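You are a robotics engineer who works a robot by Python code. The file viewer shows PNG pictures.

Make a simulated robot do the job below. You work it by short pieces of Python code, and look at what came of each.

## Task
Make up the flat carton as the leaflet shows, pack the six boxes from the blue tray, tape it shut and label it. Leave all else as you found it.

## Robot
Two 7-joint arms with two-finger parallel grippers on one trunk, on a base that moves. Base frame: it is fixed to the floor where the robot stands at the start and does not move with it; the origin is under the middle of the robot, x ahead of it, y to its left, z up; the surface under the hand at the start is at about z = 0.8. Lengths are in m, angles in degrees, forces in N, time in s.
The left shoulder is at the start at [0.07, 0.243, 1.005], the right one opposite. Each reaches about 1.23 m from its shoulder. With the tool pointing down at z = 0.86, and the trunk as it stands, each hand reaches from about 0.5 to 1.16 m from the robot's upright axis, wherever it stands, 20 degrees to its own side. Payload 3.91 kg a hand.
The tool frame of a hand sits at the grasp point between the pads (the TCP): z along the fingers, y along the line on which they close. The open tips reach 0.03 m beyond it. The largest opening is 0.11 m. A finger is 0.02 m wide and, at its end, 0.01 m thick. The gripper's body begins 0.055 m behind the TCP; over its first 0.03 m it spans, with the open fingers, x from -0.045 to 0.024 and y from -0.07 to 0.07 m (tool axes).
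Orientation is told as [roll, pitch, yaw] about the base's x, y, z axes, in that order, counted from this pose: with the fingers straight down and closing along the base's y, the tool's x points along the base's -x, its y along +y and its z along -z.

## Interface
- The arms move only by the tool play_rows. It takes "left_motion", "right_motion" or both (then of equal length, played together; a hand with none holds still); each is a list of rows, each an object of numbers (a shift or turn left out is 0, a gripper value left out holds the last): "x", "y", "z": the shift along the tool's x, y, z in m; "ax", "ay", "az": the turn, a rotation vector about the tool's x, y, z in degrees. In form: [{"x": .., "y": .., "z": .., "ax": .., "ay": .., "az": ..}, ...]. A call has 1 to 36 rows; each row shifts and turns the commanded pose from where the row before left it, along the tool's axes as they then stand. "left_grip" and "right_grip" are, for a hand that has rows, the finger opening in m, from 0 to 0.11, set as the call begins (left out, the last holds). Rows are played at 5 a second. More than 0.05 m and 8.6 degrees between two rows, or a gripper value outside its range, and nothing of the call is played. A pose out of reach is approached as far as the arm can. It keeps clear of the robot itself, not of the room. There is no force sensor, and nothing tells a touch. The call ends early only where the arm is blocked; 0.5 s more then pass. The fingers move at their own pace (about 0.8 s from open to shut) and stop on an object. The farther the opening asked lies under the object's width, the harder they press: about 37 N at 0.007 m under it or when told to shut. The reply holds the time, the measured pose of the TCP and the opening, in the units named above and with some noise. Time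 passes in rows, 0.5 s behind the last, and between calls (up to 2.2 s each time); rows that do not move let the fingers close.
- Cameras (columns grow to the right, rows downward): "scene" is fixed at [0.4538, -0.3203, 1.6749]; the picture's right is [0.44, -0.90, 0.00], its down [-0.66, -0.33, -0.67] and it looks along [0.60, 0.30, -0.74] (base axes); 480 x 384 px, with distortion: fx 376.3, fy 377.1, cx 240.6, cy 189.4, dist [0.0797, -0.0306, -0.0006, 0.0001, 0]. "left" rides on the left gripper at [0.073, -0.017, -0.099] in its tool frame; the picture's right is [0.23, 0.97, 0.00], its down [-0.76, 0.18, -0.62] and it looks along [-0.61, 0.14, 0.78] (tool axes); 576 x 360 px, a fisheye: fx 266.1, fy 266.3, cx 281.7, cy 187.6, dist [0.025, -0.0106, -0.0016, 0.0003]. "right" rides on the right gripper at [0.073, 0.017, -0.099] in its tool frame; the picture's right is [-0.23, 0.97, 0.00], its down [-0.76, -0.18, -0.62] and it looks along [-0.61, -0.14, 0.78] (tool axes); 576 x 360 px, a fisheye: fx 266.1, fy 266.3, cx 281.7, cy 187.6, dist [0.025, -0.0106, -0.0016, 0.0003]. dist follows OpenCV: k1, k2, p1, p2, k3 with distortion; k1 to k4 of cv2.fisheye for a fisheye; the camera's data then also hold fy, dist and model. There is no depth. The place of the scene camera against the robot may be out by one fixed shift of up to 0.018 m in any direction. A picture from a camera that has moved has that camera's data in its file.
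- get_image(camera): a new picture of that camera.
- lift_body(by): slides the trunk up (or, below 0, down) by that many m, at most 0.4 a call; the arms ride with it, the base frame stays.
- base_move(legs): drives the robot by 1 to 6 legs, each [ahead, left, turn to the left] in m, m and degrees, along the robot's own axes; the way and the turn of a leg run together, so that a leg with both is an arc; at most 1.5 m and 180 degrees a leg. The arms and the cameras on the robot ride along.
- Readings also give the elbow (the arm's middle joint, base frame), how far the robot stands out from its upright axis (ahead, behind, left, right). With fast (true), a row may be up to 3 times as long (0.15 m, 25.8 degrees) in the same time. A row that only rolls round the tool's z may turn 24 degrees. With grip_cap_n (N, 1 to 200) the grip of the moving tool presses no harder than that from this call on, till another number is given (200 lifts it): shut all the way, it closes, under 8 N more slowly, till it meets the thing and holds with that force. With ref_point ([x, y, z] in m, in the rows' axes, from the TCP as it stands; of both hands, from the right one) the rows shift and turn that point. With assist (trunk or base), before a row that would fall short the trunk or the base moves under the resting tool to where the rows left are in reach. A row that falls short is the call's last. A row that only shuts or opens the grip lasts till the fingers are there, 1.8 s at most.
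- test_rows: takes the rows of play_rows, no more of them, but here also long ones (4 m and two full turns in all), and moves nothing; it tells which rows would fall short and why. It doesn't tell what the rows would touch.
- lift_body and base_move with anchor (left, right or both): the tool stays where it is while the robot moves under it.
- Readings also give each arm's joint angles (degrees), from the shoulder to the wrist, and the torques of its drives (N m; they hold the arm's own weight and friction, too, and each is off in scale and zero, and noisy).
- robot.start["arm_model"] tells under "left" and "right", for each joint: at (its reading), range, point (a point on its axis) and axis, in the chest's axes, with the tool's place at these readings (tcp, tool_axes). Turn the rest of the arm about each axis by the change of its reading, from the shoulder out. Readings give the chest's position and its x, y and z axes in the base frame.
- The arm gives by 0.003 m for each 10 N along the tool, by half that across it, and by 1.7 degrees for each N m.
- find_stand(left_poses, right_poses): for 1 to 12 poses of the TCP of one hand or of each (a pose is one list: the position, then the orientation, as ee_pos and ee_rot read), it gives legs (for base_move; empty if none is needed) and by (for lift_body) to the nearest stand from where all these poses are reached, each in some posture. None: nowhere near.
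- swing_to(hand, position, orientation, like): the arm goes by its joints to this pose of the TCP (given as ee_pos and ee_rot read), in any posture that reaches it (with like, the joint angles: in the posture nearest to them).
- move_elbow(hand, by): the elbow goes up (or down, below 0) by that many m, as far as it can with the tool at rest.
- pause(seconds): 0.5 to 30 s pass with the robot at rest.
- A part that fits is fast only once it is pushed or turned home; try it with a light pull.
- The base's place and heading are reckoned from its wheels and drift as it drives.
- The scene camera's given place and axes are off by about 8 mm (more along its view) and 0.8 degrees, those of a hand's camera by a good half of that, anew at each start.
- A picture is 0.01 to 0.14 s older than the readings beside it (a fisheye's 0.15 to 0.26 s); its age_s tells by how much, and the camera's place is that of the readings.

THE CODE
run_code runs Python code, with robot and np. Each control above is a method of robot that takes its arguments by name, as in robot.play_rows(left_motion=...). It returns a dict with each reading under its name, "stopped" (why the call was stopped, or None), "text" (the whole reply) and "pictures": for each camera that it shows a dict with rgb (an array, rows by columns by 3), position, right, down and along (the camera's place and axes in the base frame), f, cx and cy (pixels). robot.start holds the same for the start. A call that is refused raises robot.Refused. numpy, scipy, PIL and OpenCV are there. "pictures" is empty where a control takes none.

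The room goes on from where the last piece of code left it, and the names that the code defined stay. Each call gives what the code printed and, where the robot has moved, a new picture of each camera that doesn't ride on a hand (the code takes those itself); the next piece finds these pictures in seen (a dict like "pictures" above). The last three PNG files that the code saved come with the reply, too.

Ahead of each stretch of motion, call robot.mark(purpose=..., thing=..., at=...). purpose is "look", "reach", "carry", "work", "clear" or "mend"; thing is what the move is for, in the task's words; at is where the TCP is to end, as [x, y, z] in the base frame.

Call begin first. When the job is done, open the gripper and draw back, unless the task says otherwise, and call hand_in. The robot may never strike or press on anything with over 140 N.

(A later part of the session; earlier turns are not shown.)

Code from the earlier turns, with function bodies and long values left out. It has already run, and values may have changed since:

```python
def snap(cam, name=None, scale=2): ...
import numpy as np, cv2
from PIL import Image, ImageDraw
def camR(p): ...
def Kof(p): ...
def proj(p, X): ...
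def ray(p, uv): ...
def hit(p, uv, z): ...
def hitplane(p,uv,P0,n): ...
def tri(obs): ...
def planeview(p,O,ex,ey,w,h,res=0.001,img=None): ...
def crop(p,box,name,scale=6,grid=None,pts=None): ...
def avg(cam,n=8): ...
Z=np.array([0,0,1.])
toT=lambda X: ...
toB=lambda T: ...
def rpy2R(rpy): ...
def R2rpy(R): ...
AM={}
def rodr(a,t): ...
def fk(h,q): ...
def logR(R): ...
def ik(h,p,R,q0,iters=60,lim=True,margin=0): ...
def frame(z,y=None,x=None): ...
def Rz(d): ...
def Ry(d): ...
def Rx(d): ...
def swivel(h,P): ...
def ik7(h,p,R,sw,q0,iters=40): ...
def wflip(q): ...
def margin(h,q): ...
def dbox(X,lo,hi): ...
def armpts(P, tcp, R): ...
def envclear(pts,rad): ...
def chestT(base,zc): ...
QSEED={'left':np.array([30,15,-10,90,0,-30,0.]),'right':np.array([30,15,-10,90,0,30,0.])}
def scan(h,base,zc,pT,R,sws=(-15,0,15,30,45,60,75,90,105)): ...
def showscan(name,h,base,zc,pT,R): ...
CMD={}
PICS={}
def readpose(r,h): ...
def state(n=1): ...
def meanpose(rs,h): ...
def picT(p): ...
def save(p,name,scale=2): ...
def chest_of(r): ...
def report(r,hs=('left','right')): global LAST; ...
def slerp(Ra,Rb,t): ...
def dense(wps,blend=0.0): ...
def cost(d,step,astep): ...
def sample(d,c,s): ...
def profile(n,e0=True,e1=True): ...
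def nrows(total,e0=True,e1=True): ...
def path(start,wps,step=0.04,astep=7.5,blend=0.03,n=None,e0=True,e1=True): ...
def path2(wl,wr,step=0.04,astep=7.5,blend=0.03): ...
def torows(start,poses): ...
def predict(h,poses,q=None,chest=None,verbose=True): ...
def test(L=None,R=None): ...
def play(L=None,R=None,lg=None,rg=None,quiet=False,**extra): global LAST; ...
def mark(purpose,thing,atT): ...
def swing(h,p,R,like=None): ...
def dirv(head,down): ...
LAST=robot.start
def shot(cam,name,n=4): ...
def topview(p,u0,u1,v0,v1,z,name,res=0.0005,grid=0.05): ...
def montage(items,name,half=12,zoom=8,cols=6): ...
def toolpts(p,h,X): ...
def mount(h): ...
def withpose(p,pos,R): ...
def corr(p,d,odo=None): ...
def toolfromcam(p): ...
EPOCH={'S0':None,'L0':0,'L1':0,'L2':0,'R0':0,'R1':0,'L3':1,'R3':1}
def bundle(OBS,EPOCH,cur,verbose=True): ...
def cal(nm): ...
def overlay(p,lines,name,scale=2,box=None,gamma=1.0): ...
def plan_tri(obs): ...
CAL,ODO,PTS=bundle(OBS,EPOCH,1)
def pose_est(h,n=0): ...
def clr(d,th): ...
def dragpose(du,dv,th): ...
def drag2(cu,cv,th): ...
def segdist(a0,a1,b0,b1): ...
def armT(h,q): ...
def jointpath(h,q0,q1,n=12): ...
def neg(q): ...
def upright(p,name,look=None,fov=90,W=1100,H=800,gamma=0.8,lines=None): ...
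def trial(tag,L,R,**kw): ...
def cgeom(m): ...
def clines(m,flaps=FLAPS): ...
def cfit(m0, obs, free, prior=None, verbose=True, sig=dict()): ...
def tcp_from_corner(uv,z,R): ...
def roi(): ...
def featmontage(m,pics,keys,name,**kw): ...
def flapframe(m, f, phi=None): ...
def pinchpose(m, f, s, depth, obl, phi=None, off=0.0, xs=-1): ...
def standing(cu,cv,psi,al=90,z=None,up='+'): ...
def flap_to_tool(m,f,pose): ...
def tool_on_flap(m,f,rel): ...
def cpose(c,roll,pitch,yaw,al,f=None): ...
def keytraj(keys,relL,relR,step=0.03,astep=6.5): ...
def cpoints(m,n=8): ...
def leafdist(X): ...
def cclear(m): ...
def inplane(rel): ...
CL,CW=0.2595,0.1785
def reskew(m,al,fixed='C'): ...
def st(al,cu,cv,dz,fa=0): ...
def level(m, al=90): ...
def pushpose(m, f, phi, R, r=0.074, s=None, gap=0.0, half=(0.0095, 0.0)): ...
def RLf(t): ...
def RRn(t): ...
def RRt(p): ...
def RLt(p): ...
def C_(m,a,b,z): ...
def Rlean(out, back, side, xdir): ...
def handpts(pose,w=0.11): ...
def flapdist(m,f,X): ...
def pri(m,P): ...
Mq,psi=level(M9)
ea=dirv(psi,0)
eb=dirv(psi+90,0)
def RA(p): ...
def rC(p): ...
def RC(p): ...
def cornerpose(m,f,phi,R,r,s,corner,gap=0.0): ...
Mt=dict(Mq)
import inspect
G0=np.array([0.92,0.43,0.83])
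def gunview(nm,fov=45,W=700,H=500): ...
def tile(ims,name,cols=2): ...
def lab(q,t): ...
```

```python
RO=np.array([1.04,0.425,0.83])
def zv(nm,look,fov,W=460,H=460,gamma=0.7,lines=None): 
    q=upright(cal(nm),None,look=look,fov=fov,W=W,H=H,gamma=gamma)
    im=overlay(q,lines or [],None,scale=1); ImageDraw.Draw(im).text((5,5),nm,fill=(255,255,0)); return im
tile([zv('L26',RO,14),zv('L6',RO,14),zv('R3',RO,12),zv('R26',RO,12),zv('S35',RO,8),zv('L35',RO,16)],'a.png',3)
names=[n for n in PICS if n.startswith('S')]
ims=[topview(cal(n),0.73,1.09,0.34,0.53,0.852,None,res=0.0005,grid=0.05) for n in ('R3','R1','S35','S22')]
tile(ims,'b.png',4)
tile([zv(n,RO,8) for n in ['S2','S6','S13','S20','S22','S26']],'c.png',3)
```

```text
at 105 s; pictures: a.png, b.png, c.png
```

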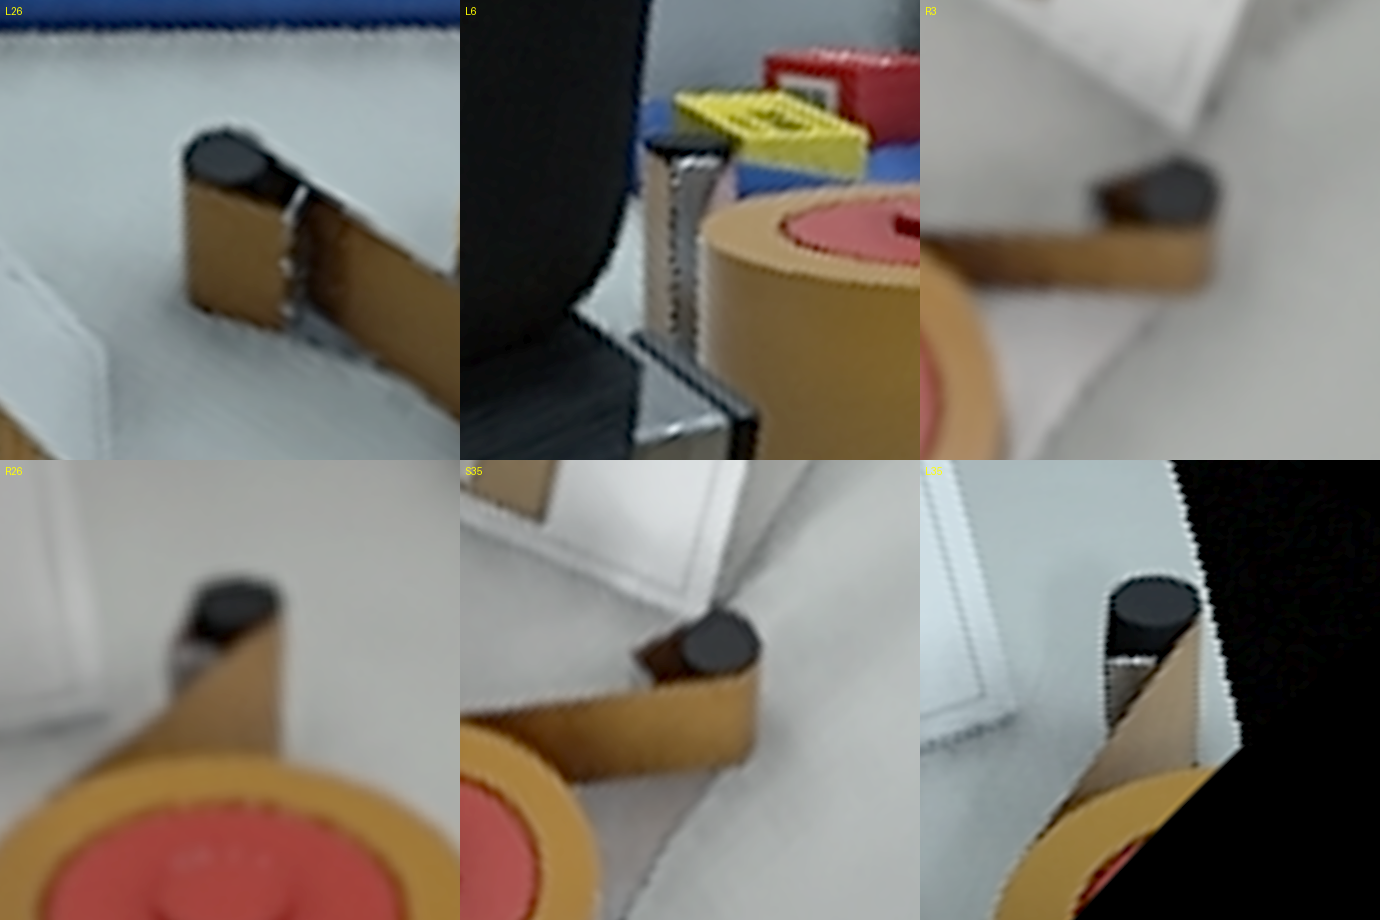

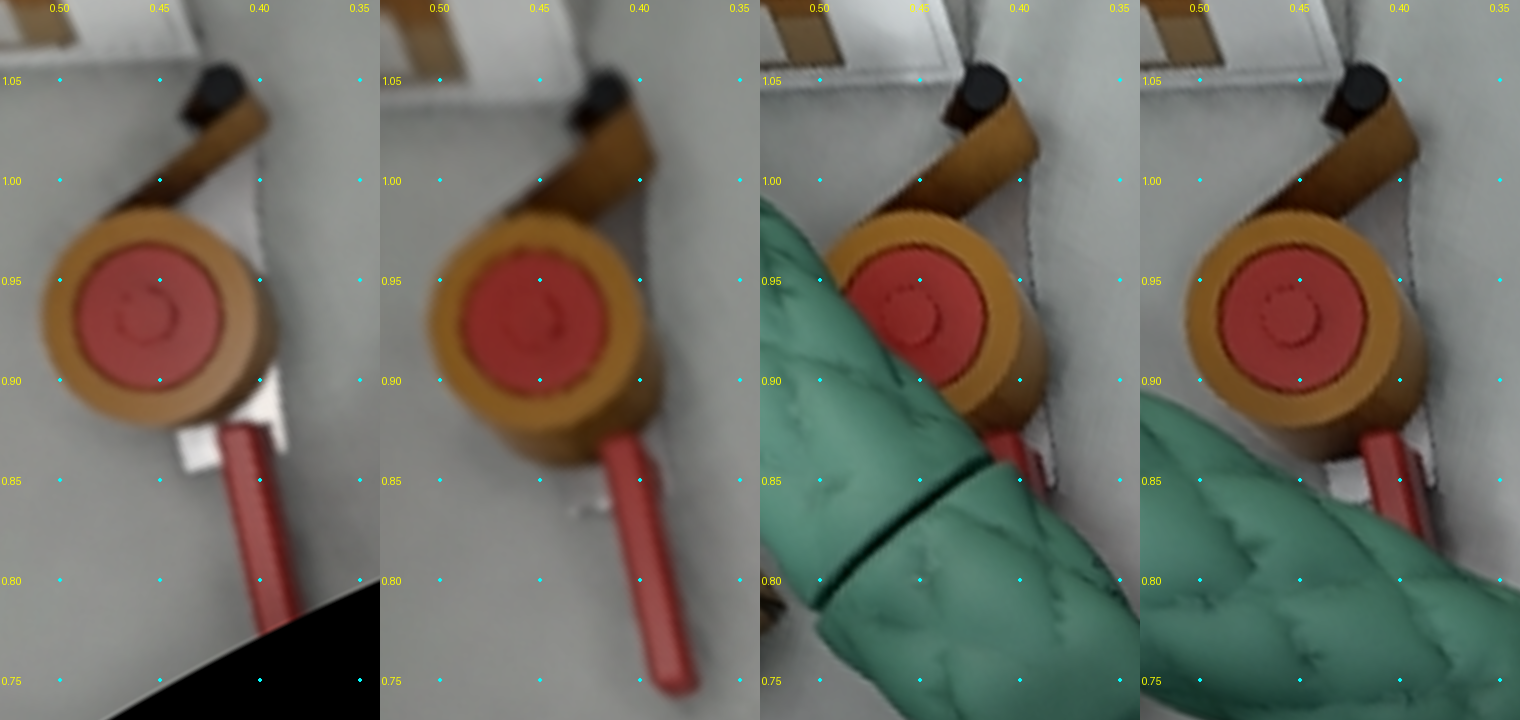

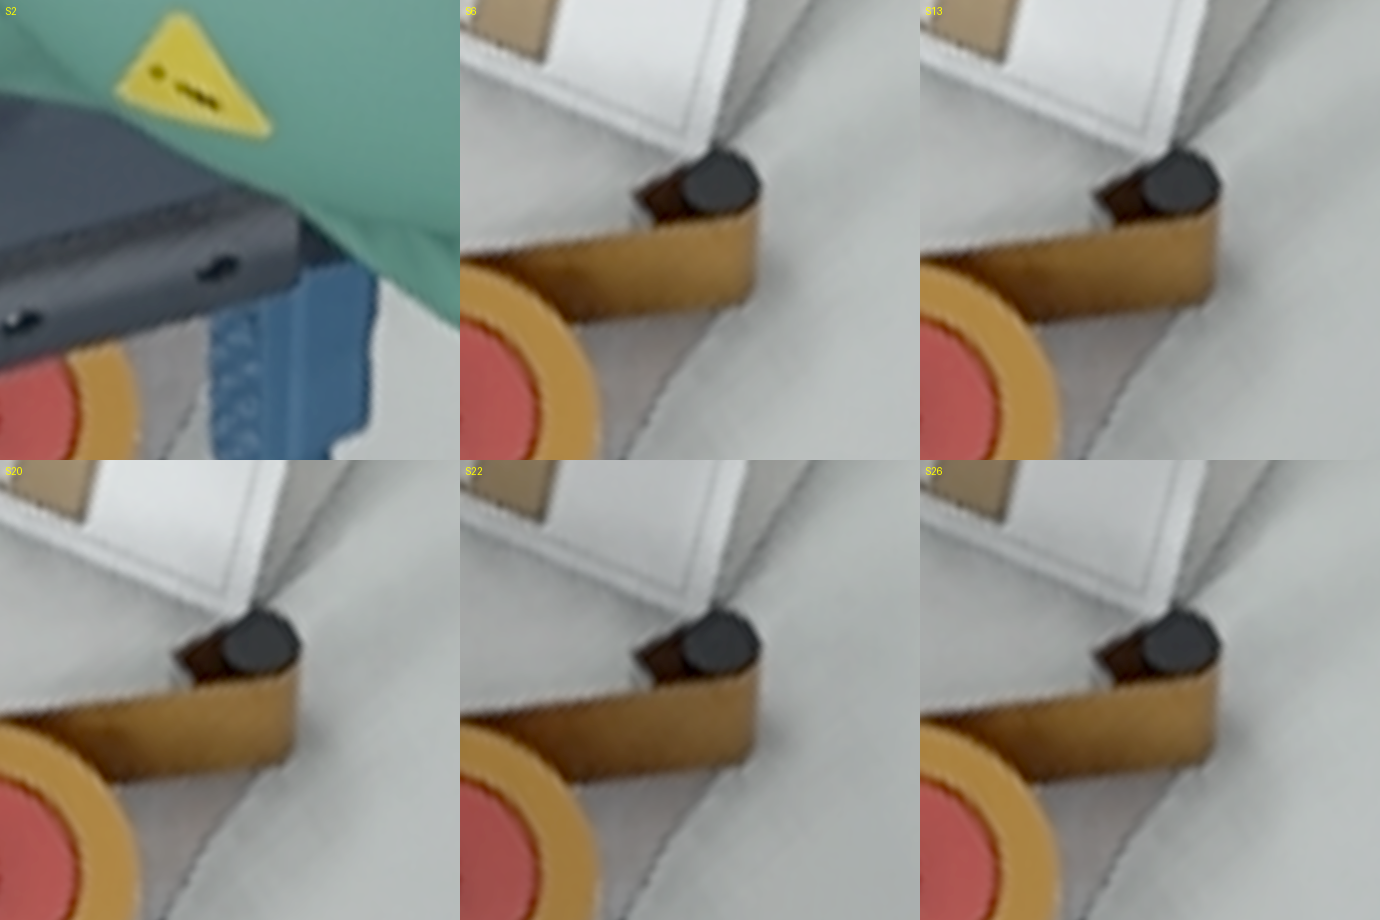

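```python
print(Mt['c'],Mt['R'].round(3),Mt['f'],Mt.get('L'),Mt.get('W'),psi,ea,eb)
print(CMD['left'][0],CMD['left'][1].round(3)); print(CMD['right'][0],CMD['right'][1].round(3))
print(AM['right']['rng'], AM['left']['rng'])
overlay(cal('S35'),clines(Mt),'a.png',scale=7,box=(225,130,375,295),gamma=0.7)
overlay(cal('L35'),clines(Mt),'b.png',scale=2,gamma=0.6)
overlay(cal('R35'),clines(Mt),'c.png',scale=2,gamma=0.7)
```

```text
[0.84396787 0.69352155 0.9415    ] [[ 0.808 -0.589  0.   ]
 [ 0.589  0.808  0.   ]
 [-0.     0.     1.   ]] {'A+': 90, 'C+': 90, 'B+': 90, 'D+': 90} None None 36.09654139759155 [ 0.80802545  0.58914758 -0.        ] [-0.58914758  0.80802545 -0.        ]
[0.80535019 0.66319884 1.01770411] [[-0.732 -0.589  0.341]
 [-0.534  0.808  0.249]
 [-0.423  0.    -0.906]]
[0.91099403 0.68112376 1.01226558] [[-0.787 -0.451 -0.421]
 [-0.616  0.619  0.487]
 [ 0.041  0.643 -0.765]]
[[ -66.  170.]
 [ -23.  147.]
 [-147.  147.]
 [   2.  144.]
 [-164.  164.]
 [-115.  115.]
 [-172.  172.]] [[ -66.  170.]
 [ -23.  147.]
 [-147.  147.]
 [   2.  144.]
 [-164.  164.]
 [-115.  115.]
 [-172.  172.]]
at 105 s; pictures: a.png, b.png, c.png
```

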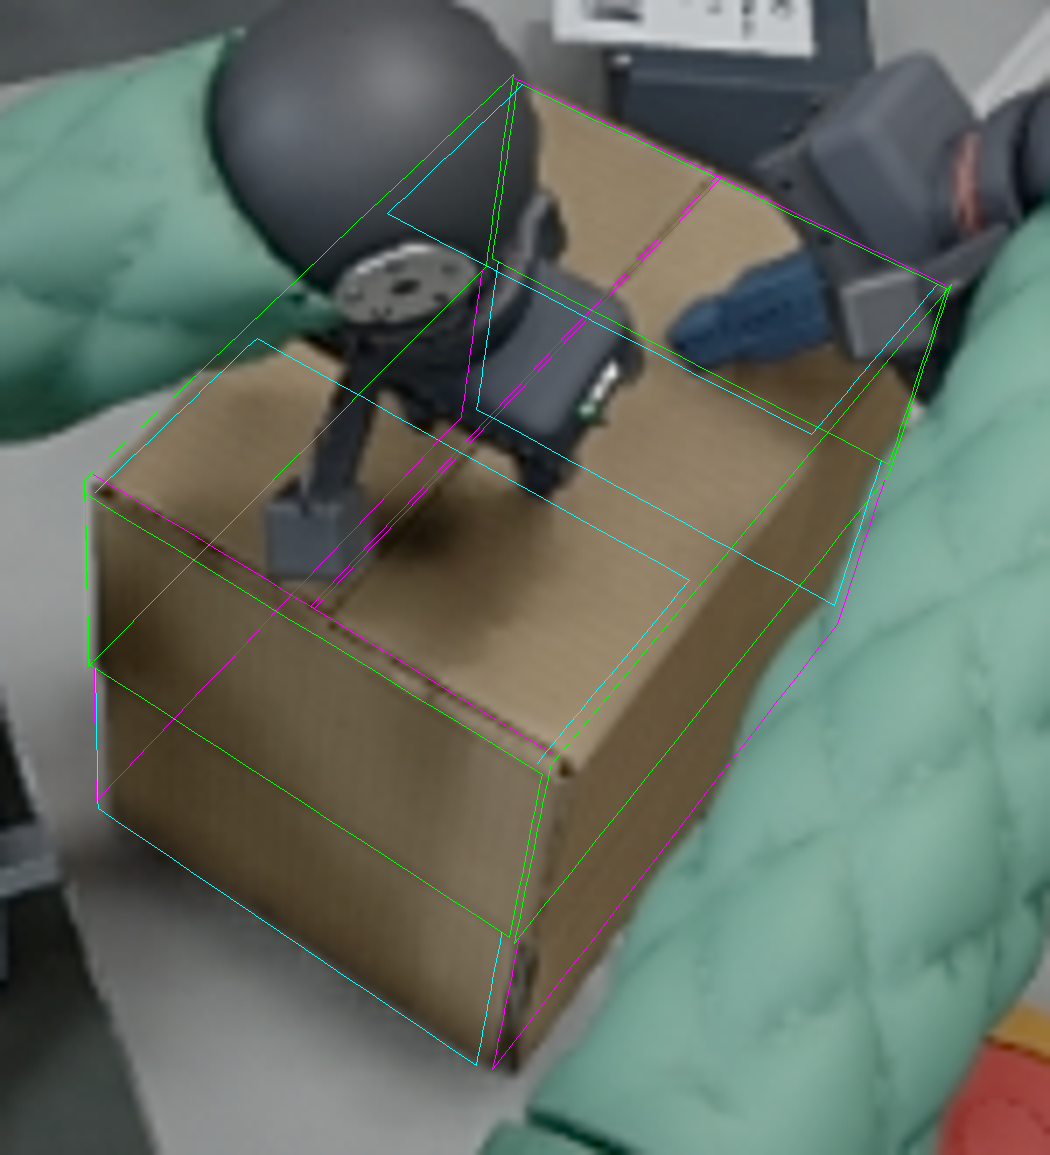

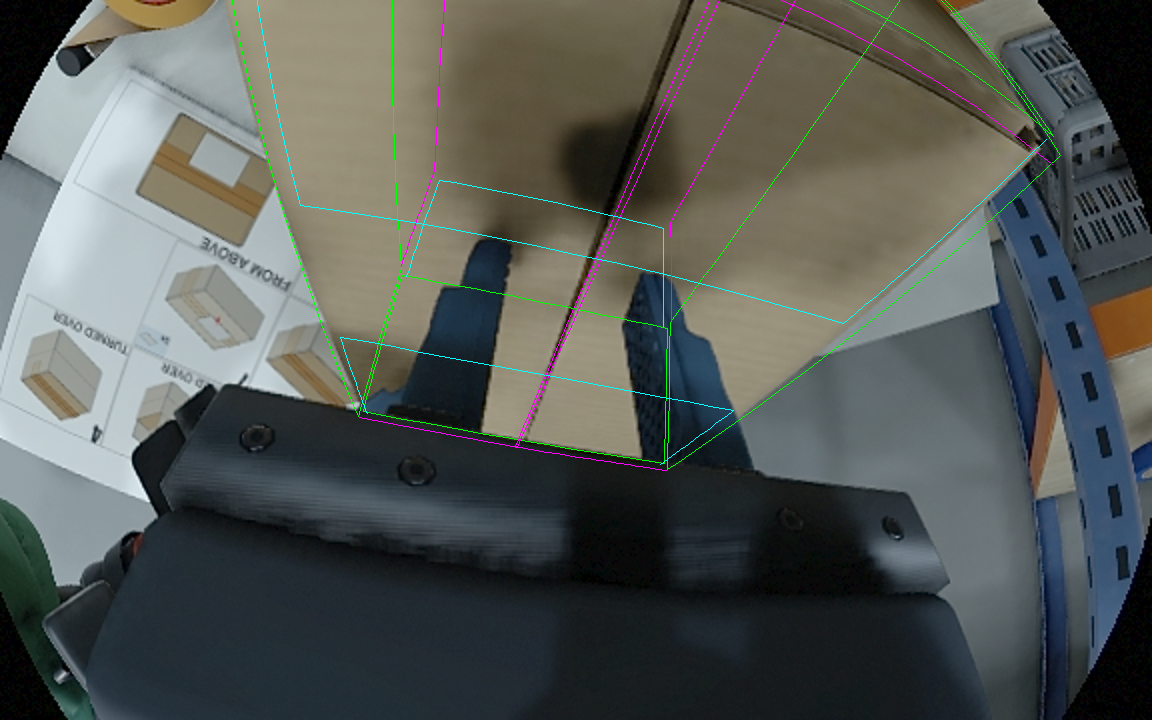

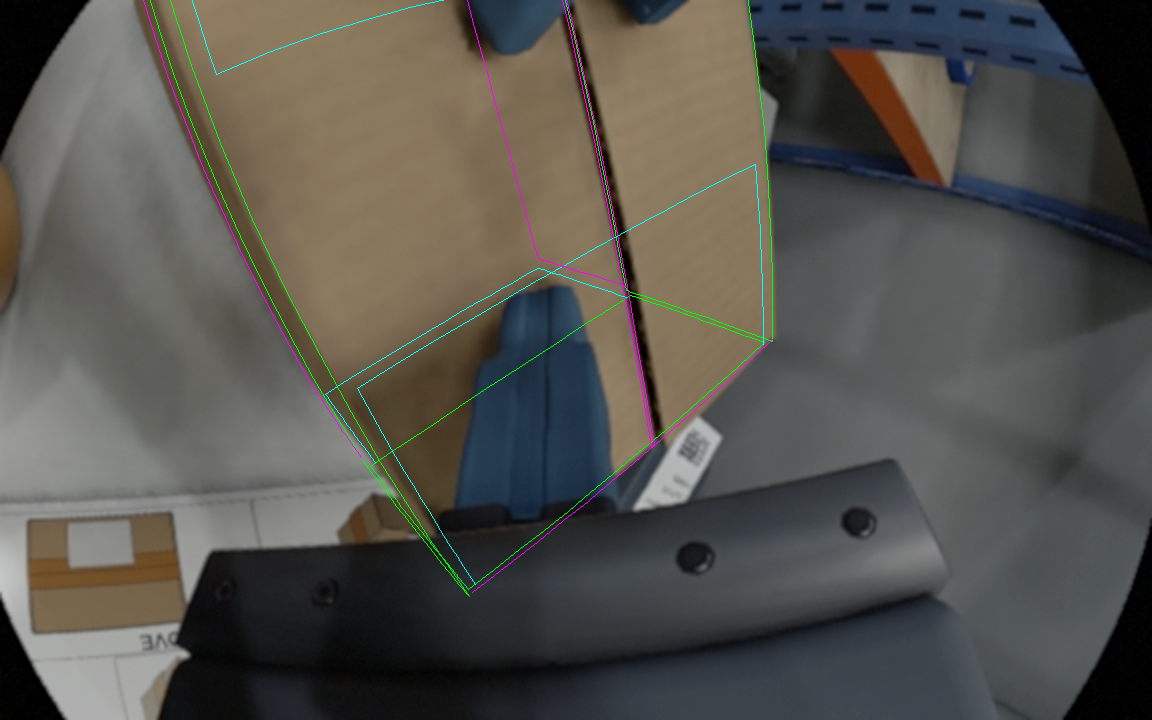

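```python
def ab(X,c=None): 
    c=np.r_[Mt['c'][:2],0] if c is None else c
    return np.array([(X-c)@ea,(X-c)@eb,X[2]])
def px(uv,scale,o=(0,0)): return (o[0]+uv[0]/scale-0.5,o[1]+uv[1]/scale-0.5)
zt=0.9945
for nm,pts,sc,o in (('S35',dict(seamN=(330,608),seamF=(718,184),NL=(103,490),NR=(565,768),FL=(525,88)),7,(225,130)),
   ('L35',dict(s0=(685,2),s1=(610,210),s2=(527,438),NLc=(1018,138),nedge=(860,58),ledge=(900,270),ledge2=(760,400),redge=(240,45),redge2=(330,340)),2,(0,0)),
   ('R35',dict(s0=(572,20),s1=(615,215),s2=(658,440),FL=(775,338),fe=(700,413),fe2=(622,470),le=(752,20)),2,(0,0))):
    p=cal(nm)
    print(nm,{k:(ab(hit(p,px(uv,sc,o),zt))[:2]*1000).round(1) for k,uv in pts.items()})
print((ab(hit(cal('S35'),px((512,1070),7,(225,130)),0.80))*1000).round(1))
print(CL,CW)
```

```text
S35 {'seamN': array([-123.4,   -4.5]), 'seamF': array([123. ,  -1.5]), 'NL': array([-130. ,   82.7]), 'NR': array([-128.7,  -94.9]), 'FL': array([124.4,  82.3])}
L35 {'s0': array([-119.9,   -4.5]), 's1': array([-64.3,  -2.3]), 's2': array([108.6,   3.3]), 'NLc': array([-126.6,   74.3]), 'nedge': array([-122.9,   29.6]), 'ledge': array([-74.6,  79.5]), 'ledge2': array([17. , 86.2]), 'redge': array([-96. , -89.7]), 'redge2': array([ 35.4, -88.6])}
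R35 {'s0': array([-27.4,   0.8]), 's1': array([30.8,  1.3]), 's2': array([125.6,   3.3]), 'FL': array([126.9,  90.3]), 'fe': array([130.7,  29.6]), 'fe2': array([125.4, -17.2]), 'le': array([-18.9,  89. ])}
[-122.5  -96.1  800. ]
0.2595 0.1785
at 105 s; pictures: none, as the robot has not moved
```

```python
c_=np.r_[Mt['c'][:2],0]+ea*0.0015+eb*(-0.001); psi=37.7
ea=dirv(psi,0); eb=np.cross(Z,ea)
Mt=standing(c_[0],c_[1],psi); Mt['f']={'A+':90,'C+':90,'B+':90,'D+':90}; Mq=standing(c_[0],c_[1],psi)
print(c_)
# gun model, origin at roller centre, mid tape width
GUN=dict(rr=0.0128,hub=np.array([-0.107,0.057]),R=0.054,hg2=0.029,h0=-0.166,h1=-0.295,hw=0.020,hn=(-0.012,0.018),blade=np.array([-0.012,0.023]))
GH=(np.array([1.0465,0.418,0.828]),Rz(11.3))
def gunlines(G,col=(0,255,0)):
    o,R=G; out=[]; t=np.radians(np.arange(0,361,15)); g=GUN
    def W(P): return np.array(P,float)@R.T+o
    for n in (-0.025,0.025):
        out.append((W(np.c_[g['rr']*np.cos(t),g['rr']*np.sin(t),0*t+n]),col))
        out.append((W(np.c_[g['hub'][0]+g['R']*np.cos(t),g['hub'][1]+g['R']*np.sin(t),0*t+n]),col))
    for n in g['hn']: out.append((W([[a,g['hg2']+s*g['hw']/2,n] for a,s in ((g['h0'],1),(g['h0'],-1),(g['h1'],-1),(g['h1'],1),(g['h0'],1))]),(0,255,255)))
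    out.append((W([[*g['blade'],-0.025],[*g['blade'],0.025]]),(255,0,255)))
    return out
def hv(nm,look,fov,W=500,H=500): return zv(nm,look,fov,W,H,lines=gunlines(GH))
HC=np.array([0.82,0.40,0.83])
tile([hv('R0',np.array([0.78,0.39,0.83]),28),hv('R26',HC+[0.05,0.02,0],34),hv('R27',HC+[0.05,0.02,0],30),hv('L24',HC,24),hv('S1',HC,14),hv('R1',HC,20)],'a.png',3)
tile([hv('L26',RO,16),hv('L6',G0,36),hv('R3',G0,26),hv('S35',RO,10),hv('L35',RO,20),hv('S22',G0,18)],'b.png',3)
```

```text
[0.84576906 0.69359724 0.        ]
at 105 s; pictures: a.png, b.png
```

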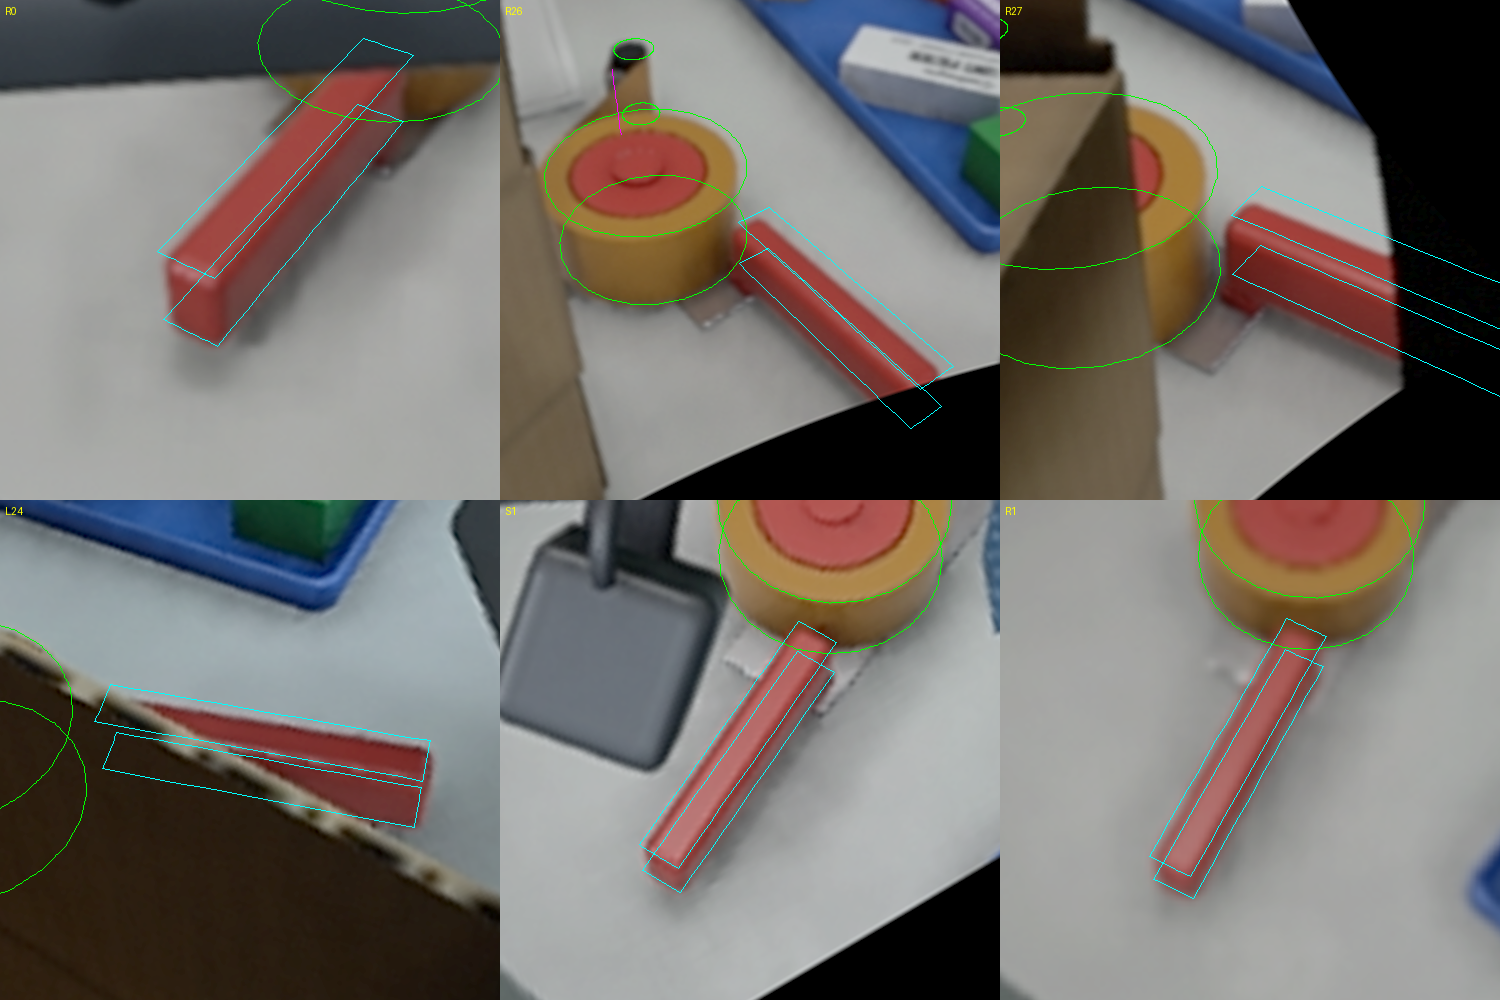

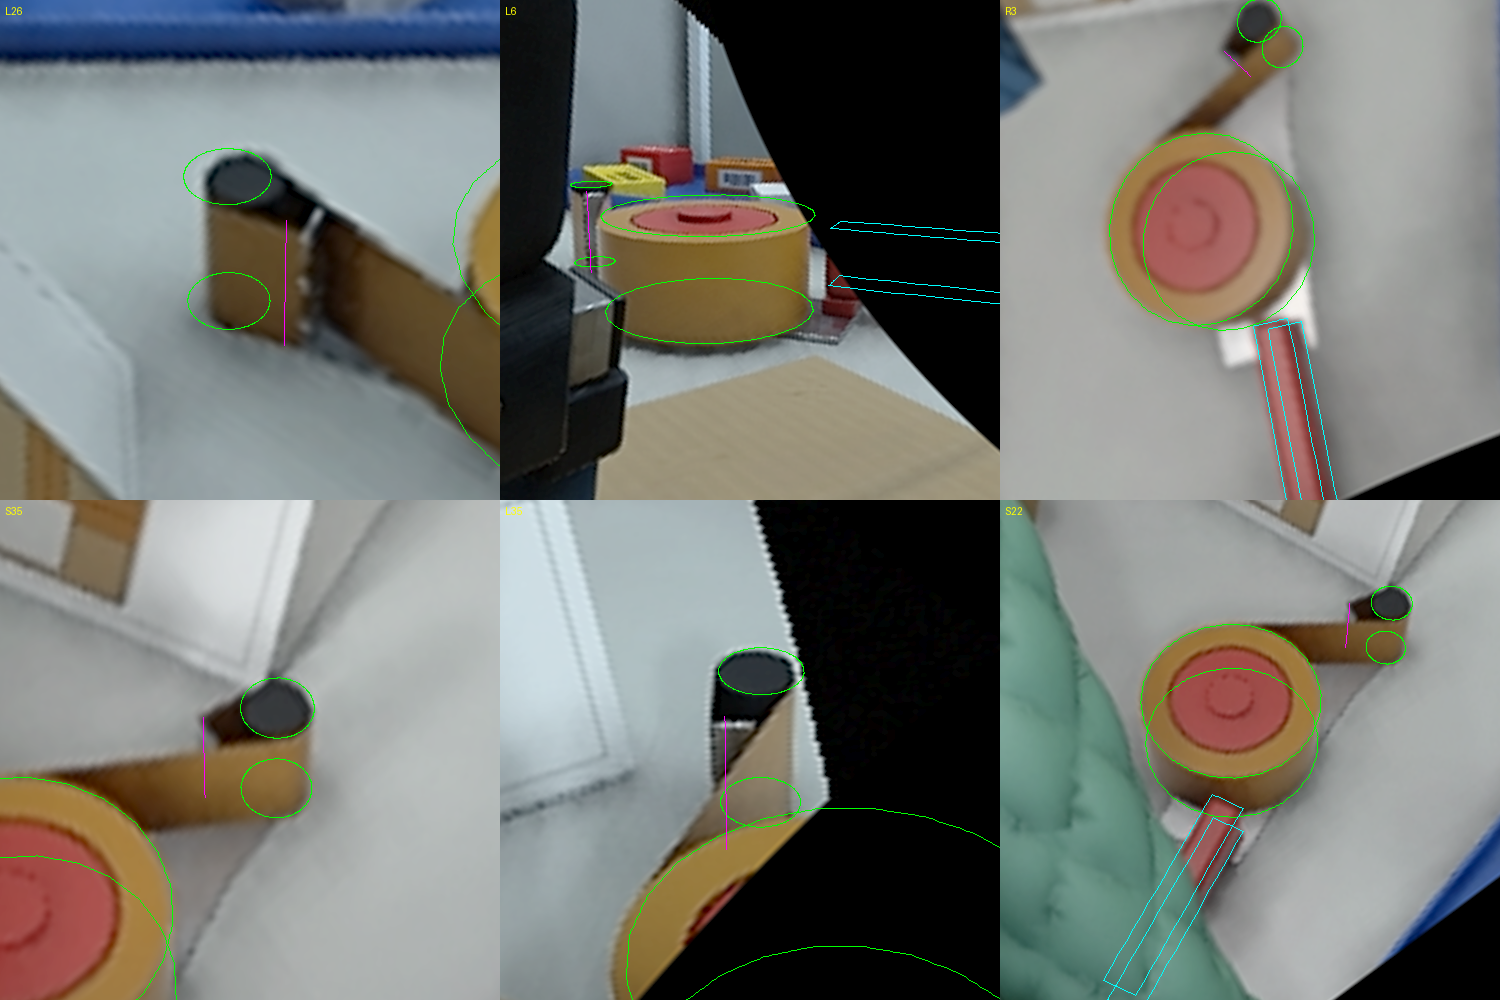

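```python
GUN.update(rr=0.012,hn=(-0.015,0.015),hg2=0.0305,h0=-0.167,h1=-0.297,hw=0.020)
def gingrip(th,d=0.20,n=0.007,flip=False):
    t=np.radians(th); z=np.array([np.cos(t),0,-np.sin(t)]); x=np.array([np.sin(t),0,np.cos(t)])*(-1 if flip else 1)
    return np.array([-d,GUN['hg2'],n]),frame(z,x=x)
def gunpose(a,z,eps,b=0.,m=None):
    m=Mt if m is None else m
    e=np.radians(eps); g1=ea*np.cos(e)-Z*np.sin(e); n=-eb; g2=np.cross(n,g1)
    return C_(m,a,b,z),np.stack([g1,g2,n],1)
def g2t(G,H): return G[0]+G[1]@H[0],G[1]@H[1]
c0,C0=chest_of(LAST); print(c0,np.degrees(np.arctan2(C0[1,0],C0[0,0])))
BASE=(c0[0],c0[1],np.degrees(np.arctan2(C0[1,0],C0[0,0])))
def scanneg(name,h,p,R,base=None,zc=None,sws=(-15,0,15,30,45,60,75,90)):
    s='%-14s'%name
    for r in scan(h,base or BASE,zc or c0[2],p,R,sws):
        if r[1] is None: s+='|  --  '; continue
        q=neg(r[1]); m=margin(h,q)
        s+='| %d:m%d(j%d) q567 %d %d %d '%(r[0],m.min(),m.argmin()+1,*q[4:])
    print(s)
zt=0.9945; rr=0.012
KP=[('start',0.1295+rr,zt-0.055,98),('fedge',0.13,zt+rr,92),('mid',0.015,zt+rr,82),('nedge',-0.13,zt+rr,45),('down',-0.13-rr,zt-0.065,36),('cut',-0.13-rr,zt-0.065,70)]
for th in (30,45,55,70,90):
    H=gingrip(th); print('theta',th)
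    scanneg('home','right',*g2t(GH,H),sws=(0,25,50,75))
    for nm,a,z,e in KP: scanneg(nm,'right',*g2t(gunpose(a,z,e),H),sws=(0,25,50,75))
```

```text
[0.19012934 0.20467771 1.4642    ] 32.65289804308298
theta 30
home          | 0:m25(j2) q567 -42 -49 -128 | 25:m41(j4) q567 -38 -62 -110 | 50:m40(j6) q567 -30 -74 -92 | 75:m32(j6) q567 -19 -82 -73 
start         | 0:m11(j2) q567 31 -98 -76 | 25:m17(j2) q567 55 -93 -71 | 50:m22(j2) q567 79 -87 -68 | 75:m24(j2) q567 103 -80 -69 
fedge         | 0:m8(j6) q567 31 -106 -71 | 25:m16(j6) q567 55 -98 -62 | 50:m26(j6) q567 78 -88 -58 | 75:m34(j2) q567 100 -76 -57 
mid           | 0:m1(j6) q567 31 -113 -65 | 25:m13(j6) q567 52 -101 -51 | 50:m29(j6) q567 70 -85 -42 | 75:m47(j6) q567 86 -67 -38 
nedge         | 0:m9(j4) q567 16 -89 -77 | 25:m9(j4) q567 22 -81 -54 | 50:m9(j4) q567 25 -71 -32 | 75:m9(j4) q567 23 -61 -8 
down          | 0:m11(j4) q567 14 -65 -84 | 25:m11(j4) q567 10 -60 -58 | 50:m11(j4) q567 4 -56 -30 | 75:m11(j4) q567 -2 -56 -2 
cut           | 0:m7(j6) q567 25 -107 -67 | 25:m20(j6) q567 40 -94 -48 | 50:m23(j4) q567 51 -78 -33 | 75:m23(j4) q567 57 -60 -19 
theta 45
home          | 0:m24(j2) q567 -26 -62 -141 | 25:m39(j4) q567 -20 -70 -120 | 50:m38(j6) q567 -11 -76 -100 | 75:m36(j6) q567 -1 -78 -79 
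start         | 0:m13(j2) q567 45 -95 -76 | 25:m20(j2) q567 69 -89 -73 | 50:m25(j2) q567 93 -82 -72 | 75:m27(j2) q567 118 -75 -74 
fedge         | 0:m13(j6) q567 46 -101 -70 | 25:m23(j6) q567 69 -91 -64 | 50:m32(j2) q567 91 -80 -62 | 75:m37(j2) q567 114 -69 -64 
mid           | 0:m8(j6) q567 46 -106 -64 | 25:m23(j6) q567 65 -91 -53 | 50:m40(j6) q567 81 -74 -48 | 75:m52(j2) q567 98 -56 -48 
nedge         | 0:m11(j4) q567 36 -85 -82 | 25:m11(j4) q567 40 -70 -63 | 50:m11(j4) q567 39 -55 -43 | 75:m11(j4) q567 30 -41 -17 
down          | 0:m13(j4) q567 37 -66 -97 | 25:m13(j4) q567 34 -52 -75 | 50:m13(j4) q567 23 -40 -47 | 75:m13(j4) q567 2 -34 -9 
cut           | 0:m14(j6) q567 41 -100 -69 | 25:m25(j4) q567 54 -83 -54 | 50:m25(j4) q567 62 -64 -42 | 75:m25(j4) q567 67 -44 -30 
theta 55
home          | 0:m23(j2) q567 -19 -72 -146 | 25:m37(j6) q567 -9 -77 -125 | 50:m35(j6) q567 0 -79 -104 | 75:m37(j6) q567 10 -77 -84 
start         | 0:m14(j2) q567 55 -93 -77 | 25:m21(j2) q567 79 -86 -75 | 50:m26(j2) q567 103 -79 -75 | 75:m29(j2) q567 128 -73 -78 
fedge         | 0:m15(j2) q567 55 -98 -70 | 25:m25(j2) q567 78 -87 -66 | 50:m33(j2) q567 100 -76 -66 | 75:m38(j2) q567 124 -65 -70 
mid           | 0:m13(j6) q567 55 -101 -64 | 25:m29(j6) q567 73 -85 -56 | 50:m46(j2) q567 90 -67 -54 | 75:m53(j2) q567 109 -50 -57 
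nedge         | 0:m13(j4) q567 48 -84 -87 | 25:m13(j4) q567 53 -65 -71 | 50:m13(j4) q567 53 -47 -55 | 75:m13(j4) q567 41 -29 -29 
down          | 0:m16(j4) q567 51 -69 -105 | 25:m16(j4) q567 52 -50 -89 | 50:m16(j4) q567 44 -33 -66 | 75:m16(j4) q567 13 -21 -20 
cut           | 0:m18(j6) q567 52 -96 -71 | 25:m27(j4) q567 63 -77 -59 | 50:m27(j4) q567 72 -57 -50 | 75:m27(j4) q567 79 -35 -43 
theta 70
home          | 0:m21(j7) q567 -9 -86 -150 | 25:m27(j6) q567 4 -87 -130 | 50:m30(j6) q567 17 -84 -110 | 75:m38(j6) q567 29 -76 -91 
start         | 0:m16(j2) q567 70 -90 -81 | 25:m22(j2) q567 94 -83 -80 | 50:m26(j2) q567 118 -77 -82 | 75:m19(j5) q567 144 -72 -86 
fedge         | 0:m16(j2) q567 70 -93 -72 | 25:m26(j2) q567 92 -82 -71 | 50:m34(j2) q567 115 -71 -73 | 75:m23(j5) q567 140 -62 -81 
mid           | 0:m18(j2) q567 69 -95 -66 | 25:m33(j2) q567 87 -77 -63 | 50:m46(j2) q567 106 -60 -65 | 75:m33(j5) q567 130 -44 -76 
nedge         | 0:m18(j4) q567 66 -84 -93 | 25:m18(j4) q567 74 -62 -85 | 50:m18(j4) q567 80 -40 -79 | 75:m18(j4) q567 84 -17 -73 
down          | 0:m21(j4) q567 69 -75 -114 | 25:m21(j4) q567 76 -53 -107 | 50:m21(j4) q567 83 -31 -101 | 75:m21(j4) q567 90 -9 -97 
cut           | 0:m21(j2) q567 67 -91 -75 | 25:m31(j4) q567 79 -70 -69 | 50:m31(j4) q567 91 -48 -67 | 75:m31(j4) q567 109 -27 -74 
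theta 90
home          | 0:m10(j6) q567 0 -104 -152 | 25:m13(j6) q567 20 -101 -133 | 50:m23(j6) q567 38 -91 -116 | 75:m37(j6) q567 52 -77 -102 
start         | 0:m16(j2) q567 90 -87 -88 | 25:m21(j2) q567 114 -82 -89 | 50:m21(j4) q567 139 -78 -92 | 75:m-1(j5) q567 165 -76 -97 
fedge         | 0:m17(j2) q567 89 -87 -78 | 25:m26(j2) q567 112 -77 -80 | 50:m26(j5) q567 137 -69 -86 | 75:m0(j5) q567 163 -63 -96 
mid           | 0:m18(j2) q567 88 -87 -73 | 25:m33(j2) q567 107 -71 -75 | 50:m33(j5) q567 130 -56 -84 | 75:m3(j5) q567 160 -46 -102 
nedge         | 0:m22(j2) q567 87 -86 -102 | 25:m26(j4) q567 100 -64 -103 | 50:m26(j4) q567 117 -43 -112 | 75:m13(j5) q567 150 -27 -138 
down          | 0:m23(j2) q567 88 -86 -122 | 25:m30(j4) q567 101 -64 -124 | 50:m30(j4) q567 119 -44 -133 | 75:m10(j5) q567 153 -29 -160 
cut           | 0:m21(j2) q567 88 -86 -83 | 25:m38(j4) q567 103 -66 -85 | 50:m38(j4) q567 122 -47 -95 | 75:m8(j5) q567 155 -33 -119
at 105 s; pictures: none, as the robot has not moved
```

```python
TH=55; HG=gingrip(TH,d=0.203,n=0.008)
pg,Rg=g2t(GH,HG); print(pg,Rg.round(2))
pv=pg+np.array([0.035,0.02,0.135])
p0,R0r=CMD['right']
wr=[(p0+np.array([0.012,-0.015,0.04]),R0r),(np.array([0.90,0.53,1.05]),slerp(R0r,Rg,0.55)),(pv,Rg)]
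Rr=path(CMD['right'],wr,step=0.04,astep=8)
pl,Rl=CMD['left']; n=len(Rr)
Ll=[(pl-Z*0.0045*min(1,(i+1)/2),Rl) for i in range(n)]
print(n); test(Ll,Rr)
qs=predict('right',Rr+path(Rr[-1],[(pg,Rg)]))
print(min((handpts(P,0.06)[:,2]).min() for P in Rr))
for P in Rr: 
    X=handpts(P,0.06); Y=np.array([ab(x) for x in X]); print(P[0].round(3),'carton clr %.3f'%dbox(Y,[-0.13,-0.091,0.8],[0.13,0.091,0.9945]).min(),'leaf %.3f'%leafdist(X).min())
```

```text
[0.84145887 0.40813168 0.836     ] [[ 0.8   0.2   0.56]
 [ 0.16 -0.98  0.11]
 [ 0.57  0.   -0.82]]
24
predict left n 24 ikerr 0.0000 margin 19 (j6) {'shelf': np.float64(0.169), 'table': np.float64(0.281), 'wall': np.float64(0.364)} q_end [ 28.  16. -39. 102.  13. -96.  44.] sw 32
predict right n 24 ikerr 0.0002 margin 0 (j6) {'shelf': np.float64(0.418), 'table': np.float64(0.173), 'wall': np.float64(0.257)} q_end [ 46.  43. -75. 112.  20. -86. -90.] sw 74
every row is in reach
predict right n 30 ikerr 0.0002 margin 0 (j6) {'shelf': np.float64(0.418), 'table': np.float64(0.142), 'wall': np.float64(0.257)} q_end [ 38.  41. -80. 105.  10. -78. -85.] sw 74
0.9406896743078198
[0.916 0.675 1.028] carton clr 0.000 leaf 0.168
[0.921 0.66  1.05 ] carton clr 0.006 leaf 0.174
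[0.92  0.649 1.052] carton clr 0.009 leaf 0.175
[0.918 0.637 1.052] carton clr 0.016 leaf 0.178
[0.916 0.626 1.052] carton clr 0.020 leaf 0.182
[0.914 0.614 1.051] carton clr 0.025 leaf 0.188
[0.912 0.603 1.051] carton clr 0.031 leaf 0.195
[0.91  0.591 1.051] carton clr 0.038 leaf 0.203
[0.908 0.58  1.051] carton clr 0.037 leaf 0.212
[0.906 0.568 1.051] carton clr 0.039 leaf 0.216
[0.905 0.557 1.05 ] carton clr 0.043 leaf 0.222
[0.903 0.545 1.05 ] carton clr 0.052 leaf 0.223
[0.901 0.534 1.049] carton clr 0.062 leaf 0.225
[0.898 0.523 1.044] carton clr 0.072 leaf 0.225
[0.896 0.512 1.036] carton clr 0.075 leaf 0.225
[0.894 0.502 1.028] carton clr 0.077 leaf 0.225
[0.891 0.491 1.02 ] carton clr 0.070 leaf 0.225
[0.889 0.481 1.012] carton clr 0.060 leaf 0.226
[0.886 0.47  1.004] carton clr 0.050 leaf 0.228
[0.884 0.46  0.996] carton clr 0.042 leaf 0.230
[0.881 0.449 0.987] carton clr 0.036 leaf 0.232
[0.879 0.439 0.979] carton clr 0.041 leaf 0.233
[0.877 0.431 0.973] carton clr 0.053 leaf 0.231
[0.876 0.428 0.971] carton clr 0.059 leaf 0.230
at 105 s; pictures: scene
```

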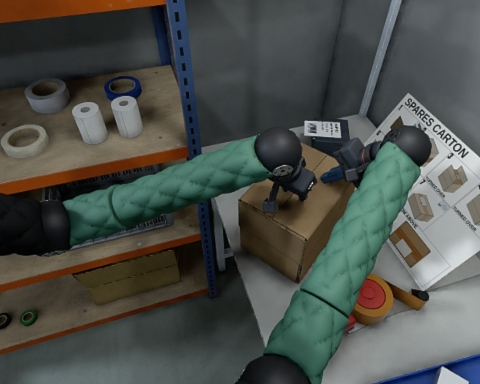

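```python
def qfor(h,p,R,sw,seed=None):
    c,C=chest_of(LAST); q=QSEED[h] if seed is None else seed
    for s in np.linspace(0,sw,4) if seed is None else [sw]:
        q,e=ik7(h,C.T@(np.array(p)-c),C.T@R,s,q)
    return neg(q),e
def jposes(h,q0,q1,n=8):
    return [armT(h,np.array(q0)*(1-t)+np.array(q1)*t)[:2] for t in np.linspace(0,1,n+1)]
q0=np.array(LAST['right_joint angles']); q1,e=qfor('right',pv,Rg,35); print(q0,q1.round(0),e)
J=jposes('right',q0,q1,6)
for P in J: print(P[0].round(3),P[1][:,2].round(2),P[1][:,0].round(2))
pts=[p0+np.array([0.010,-0.02,0.04]),np.array([0.915,0.60,1.06]),np.array([0.905,0.545,1.055]),np.array([0.893,0.495,1.035]),np.array([0.883,0.455,1.0]),pv]
wr=[(pts[i],J[i+1][1] if i<5 else Rg) for i in range(6)]
wr[0]=(wr[0][0],slerp(R0r,J[1][1],0.5))
Rr=path(CMD['right'],wr,step=0.04,astep=8.3); n=len(Rr)
Ll=[(pl-Z*0.0045*min(1,(i+1)/2),Rl) for i in range(n)]
print(n); test(Ll,Rr)
qs=predict('right',Rr+path(Rr[-1],[(pg,Rg)]))
for P,q in zip(Rr,qs): 
    X=handpts(P,0.0); Y=np.array([ab(x) for x in X]); print(P[0].round(3),'carton clr %.3f'%dbox(Y,[-0.13,-0.091,0.8],[0.13,0.091,0.9945]).min(),q.round(0))
```

```text
[  34.6   -6.1   -6.5   74.2   40.3 -104.    15.8] [  16.   25.  -34.  112.    0.  -91. -122.] 0.00011611837730800032
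[0.908 0.678 1.03 ] [-0.41  0.49 -0.76] [-0.79 -0.62  0.03]
[0.925 0.629 1.007] [-0.23  0.42 -0.88] [-0.53 -0.81 -0.25]
[0.934 0.581 0.99 ] [-0.05  0.33 -0.94] [-0.11 -0.94 -0.32]
[0.934 0.537 0.979] [ 0.13  0.24 -0.96] [ 0.34 -0.92 -0.19]
[0.924 0.497 0.973] [ 0.29  0.17 -0.94] [ 0.7  -0.71  0.09]
[0.905 0.461 0.97 ] [ 0.44  0.13 -0.89] [ 0.87 -0.32  0.38]
[0.876 0.428 0.971] [ 0.56  0.11 -0.82] [0.8  0.16 0.57]
23
predict left n 23 ikerr 0.0000 margin 19 (j6) {'shelf': np.float64(0.169), 'table': np.float64(0.281), 'wall': np.float64(0.364)} q_end [ 28.  16. -39. 102.  13. -96.  44.] sw 32
predict right n 23 ikerr 0.0001 margin 10 (j6) {'shelf': np.float64(0.444), 'table': np.float64(0.157), 'wall': np.float64(0.27)} q_end [ 38.  41. -66. 112.  16. -88. -96.] sw 66
every row is in reach
predict right n 29 ikerr 0.0002 margin 10 (j6) {'shelf': np.float64(0.444), 'table': np.float64(0.142), 'wall': np.float64(0.27)} q_end [ 31.  39. -70. 105.   7. -79. -91.] sw 67
[0.914 0.676 1.023] carton clr 0.000 [  35.   -5.   -8.   73.   40. -104.   13.]
[0.919 0.664 1.043] carton clr 0.016 [  35.   -3.  -10.   77.   39. -105.    9.]
[0.92  0.653 1.053] carton clr 0.025 [  35.   -1.  -13.   79.   39. -105.    4.]
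[0.919 0.641 1.055] carton clr 0.027 [  35.    1.  -15.   82.   38. -105.   -2.]
[0.918 0.629 1.056] carton clr 0.029 [  34.    3.  -18.   84.   38. -105.   -7.]
[0.917 0.617 1.058] carton clr 0.033 [  34.    6.  -21.   87.   37. -104.  -12.]
[0.915 0.605 1.059] carton clr 0.036 [  34.    8.  -23.   90.   36. -103.  -18.]
[0.913 0.591 1.059] carton clr 0.041 [  33.   11.  -26.   93.   35. -102.  -23.]
[0.911 0.576 1.058] carton clr 0.042 [  33.   13.  -28.   95.   35. -102.  -28.]
[0.908 0.56  1.056] carton clr 0.048 [  33.   16.  -31.   97.   34. -101.  -33.]
[0.905 0.545 1.054] carton clr 0.055 [  33.   19.  -33.  100.   33. -100.  -38.]
[0.902 0.531 1.049] carton clr 0.063 [  33.   21.  -36.  102.   32. -100.  -44.]
[0.898 0.517 1.044] carton clr 0.071 [ 33.  24. -39. 104.  31. -99. -49.]
[0.895 0.503 1.038] carton clr 0.082 [ 33.  27. -41. 106.  30. -97. -54.]
[0.892 0.491 1.031] carton clr 0.088 [ 33.  29. -44. 107.  29. -96. -59.]
[0.889 0.48  1.022] carton clr 0.090 [ 34.  31. -47. 108.  27. -95. -65.]
[0.886 0.469 1.012] carton clr 0.082 [ 34.  33. -50. 109.  26. -94. -70.]
[0.884 0.459 1.003] carton clr 0.068 [ 35.  35. -53. 110.  24. -92. -75.]
[0.882 0.45  0.994] carton clr 0.056 [ 35.  37. -56. 111.  22. -91. -80.]
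[0.88  0.443 0.987] carton clr 0.046 [ 36.  38. -59. 111.  20. -90. -86.]
[0.878 0.435 0.979] carton clr 0.047 [ 37.  40. -63. 112.  18. -89. -91.]
[0.877 0.43  0.973] carton clr 0.054 [ 38.  41. -65. 112.  17. -88. -94.]
[0.876 0.428 0.971] carton clr 0.059 [ 38.  41. -66. 112.  16. -88. -96.]
at 105 s; pictures: scene
```

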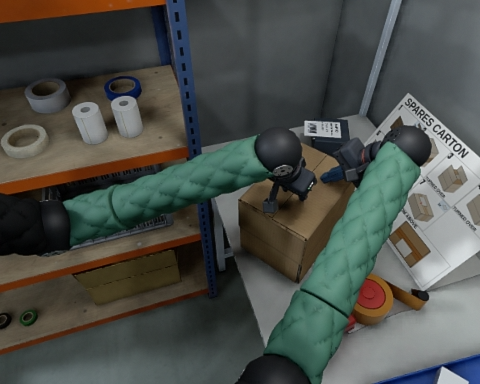

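```python
mark('reach','tape gun',pg)
play(Ll,Rr)
shot('scene','S36'); shot('left','L36'); shot('right','R36')
overlay(cal('R36'),gunlines(GH),'r.png',scale=2,gamma=0.8)
overlay(cal('L36'),clines(Mt,['A+','C+']),'l.png',scale=2,gamma=0.6)
overlay(cal('S36'),clines(Mt,['A+','C+']),'s.png',scale=4,box=(200,110,480,384),gamma=0.7)
```

```text
t 110.2 stopped: None
  left p [0.8087 0.6619 1.0244] z [ 0.36  0.25 -0.9 ] w 0.0358  err [ 3.4 -1.3 11.2] mm [ 0.3 -0.9  0.1] deg
     q [ 29.1  16.3 -39.1 104.2  13.5 -96.6  44.4] sw 33 elbow [0.28 0.7  1.02] tau [16.68, 4.49, 5.42, 5.14, 1.07, -1.35, -0.22]
  right p [0.8775 0.4291 0.9718] z [ 0.56  0.11 -0.82] w 0.0  err [1.  1.  0.8] mm [-0.   0.1 -0.2] deg
     q [ 38.8  41.2 -66.2 113.3  16.2 -88.5 -95.3] sw 66 elbow [ 0.79 -0.09  1.14] tau [24.57, 15.58, 15.19, 8.77, -0.28, 0.15, -0.07]
at 110 s; pictures: scene, r.png, l.png, s.png
```

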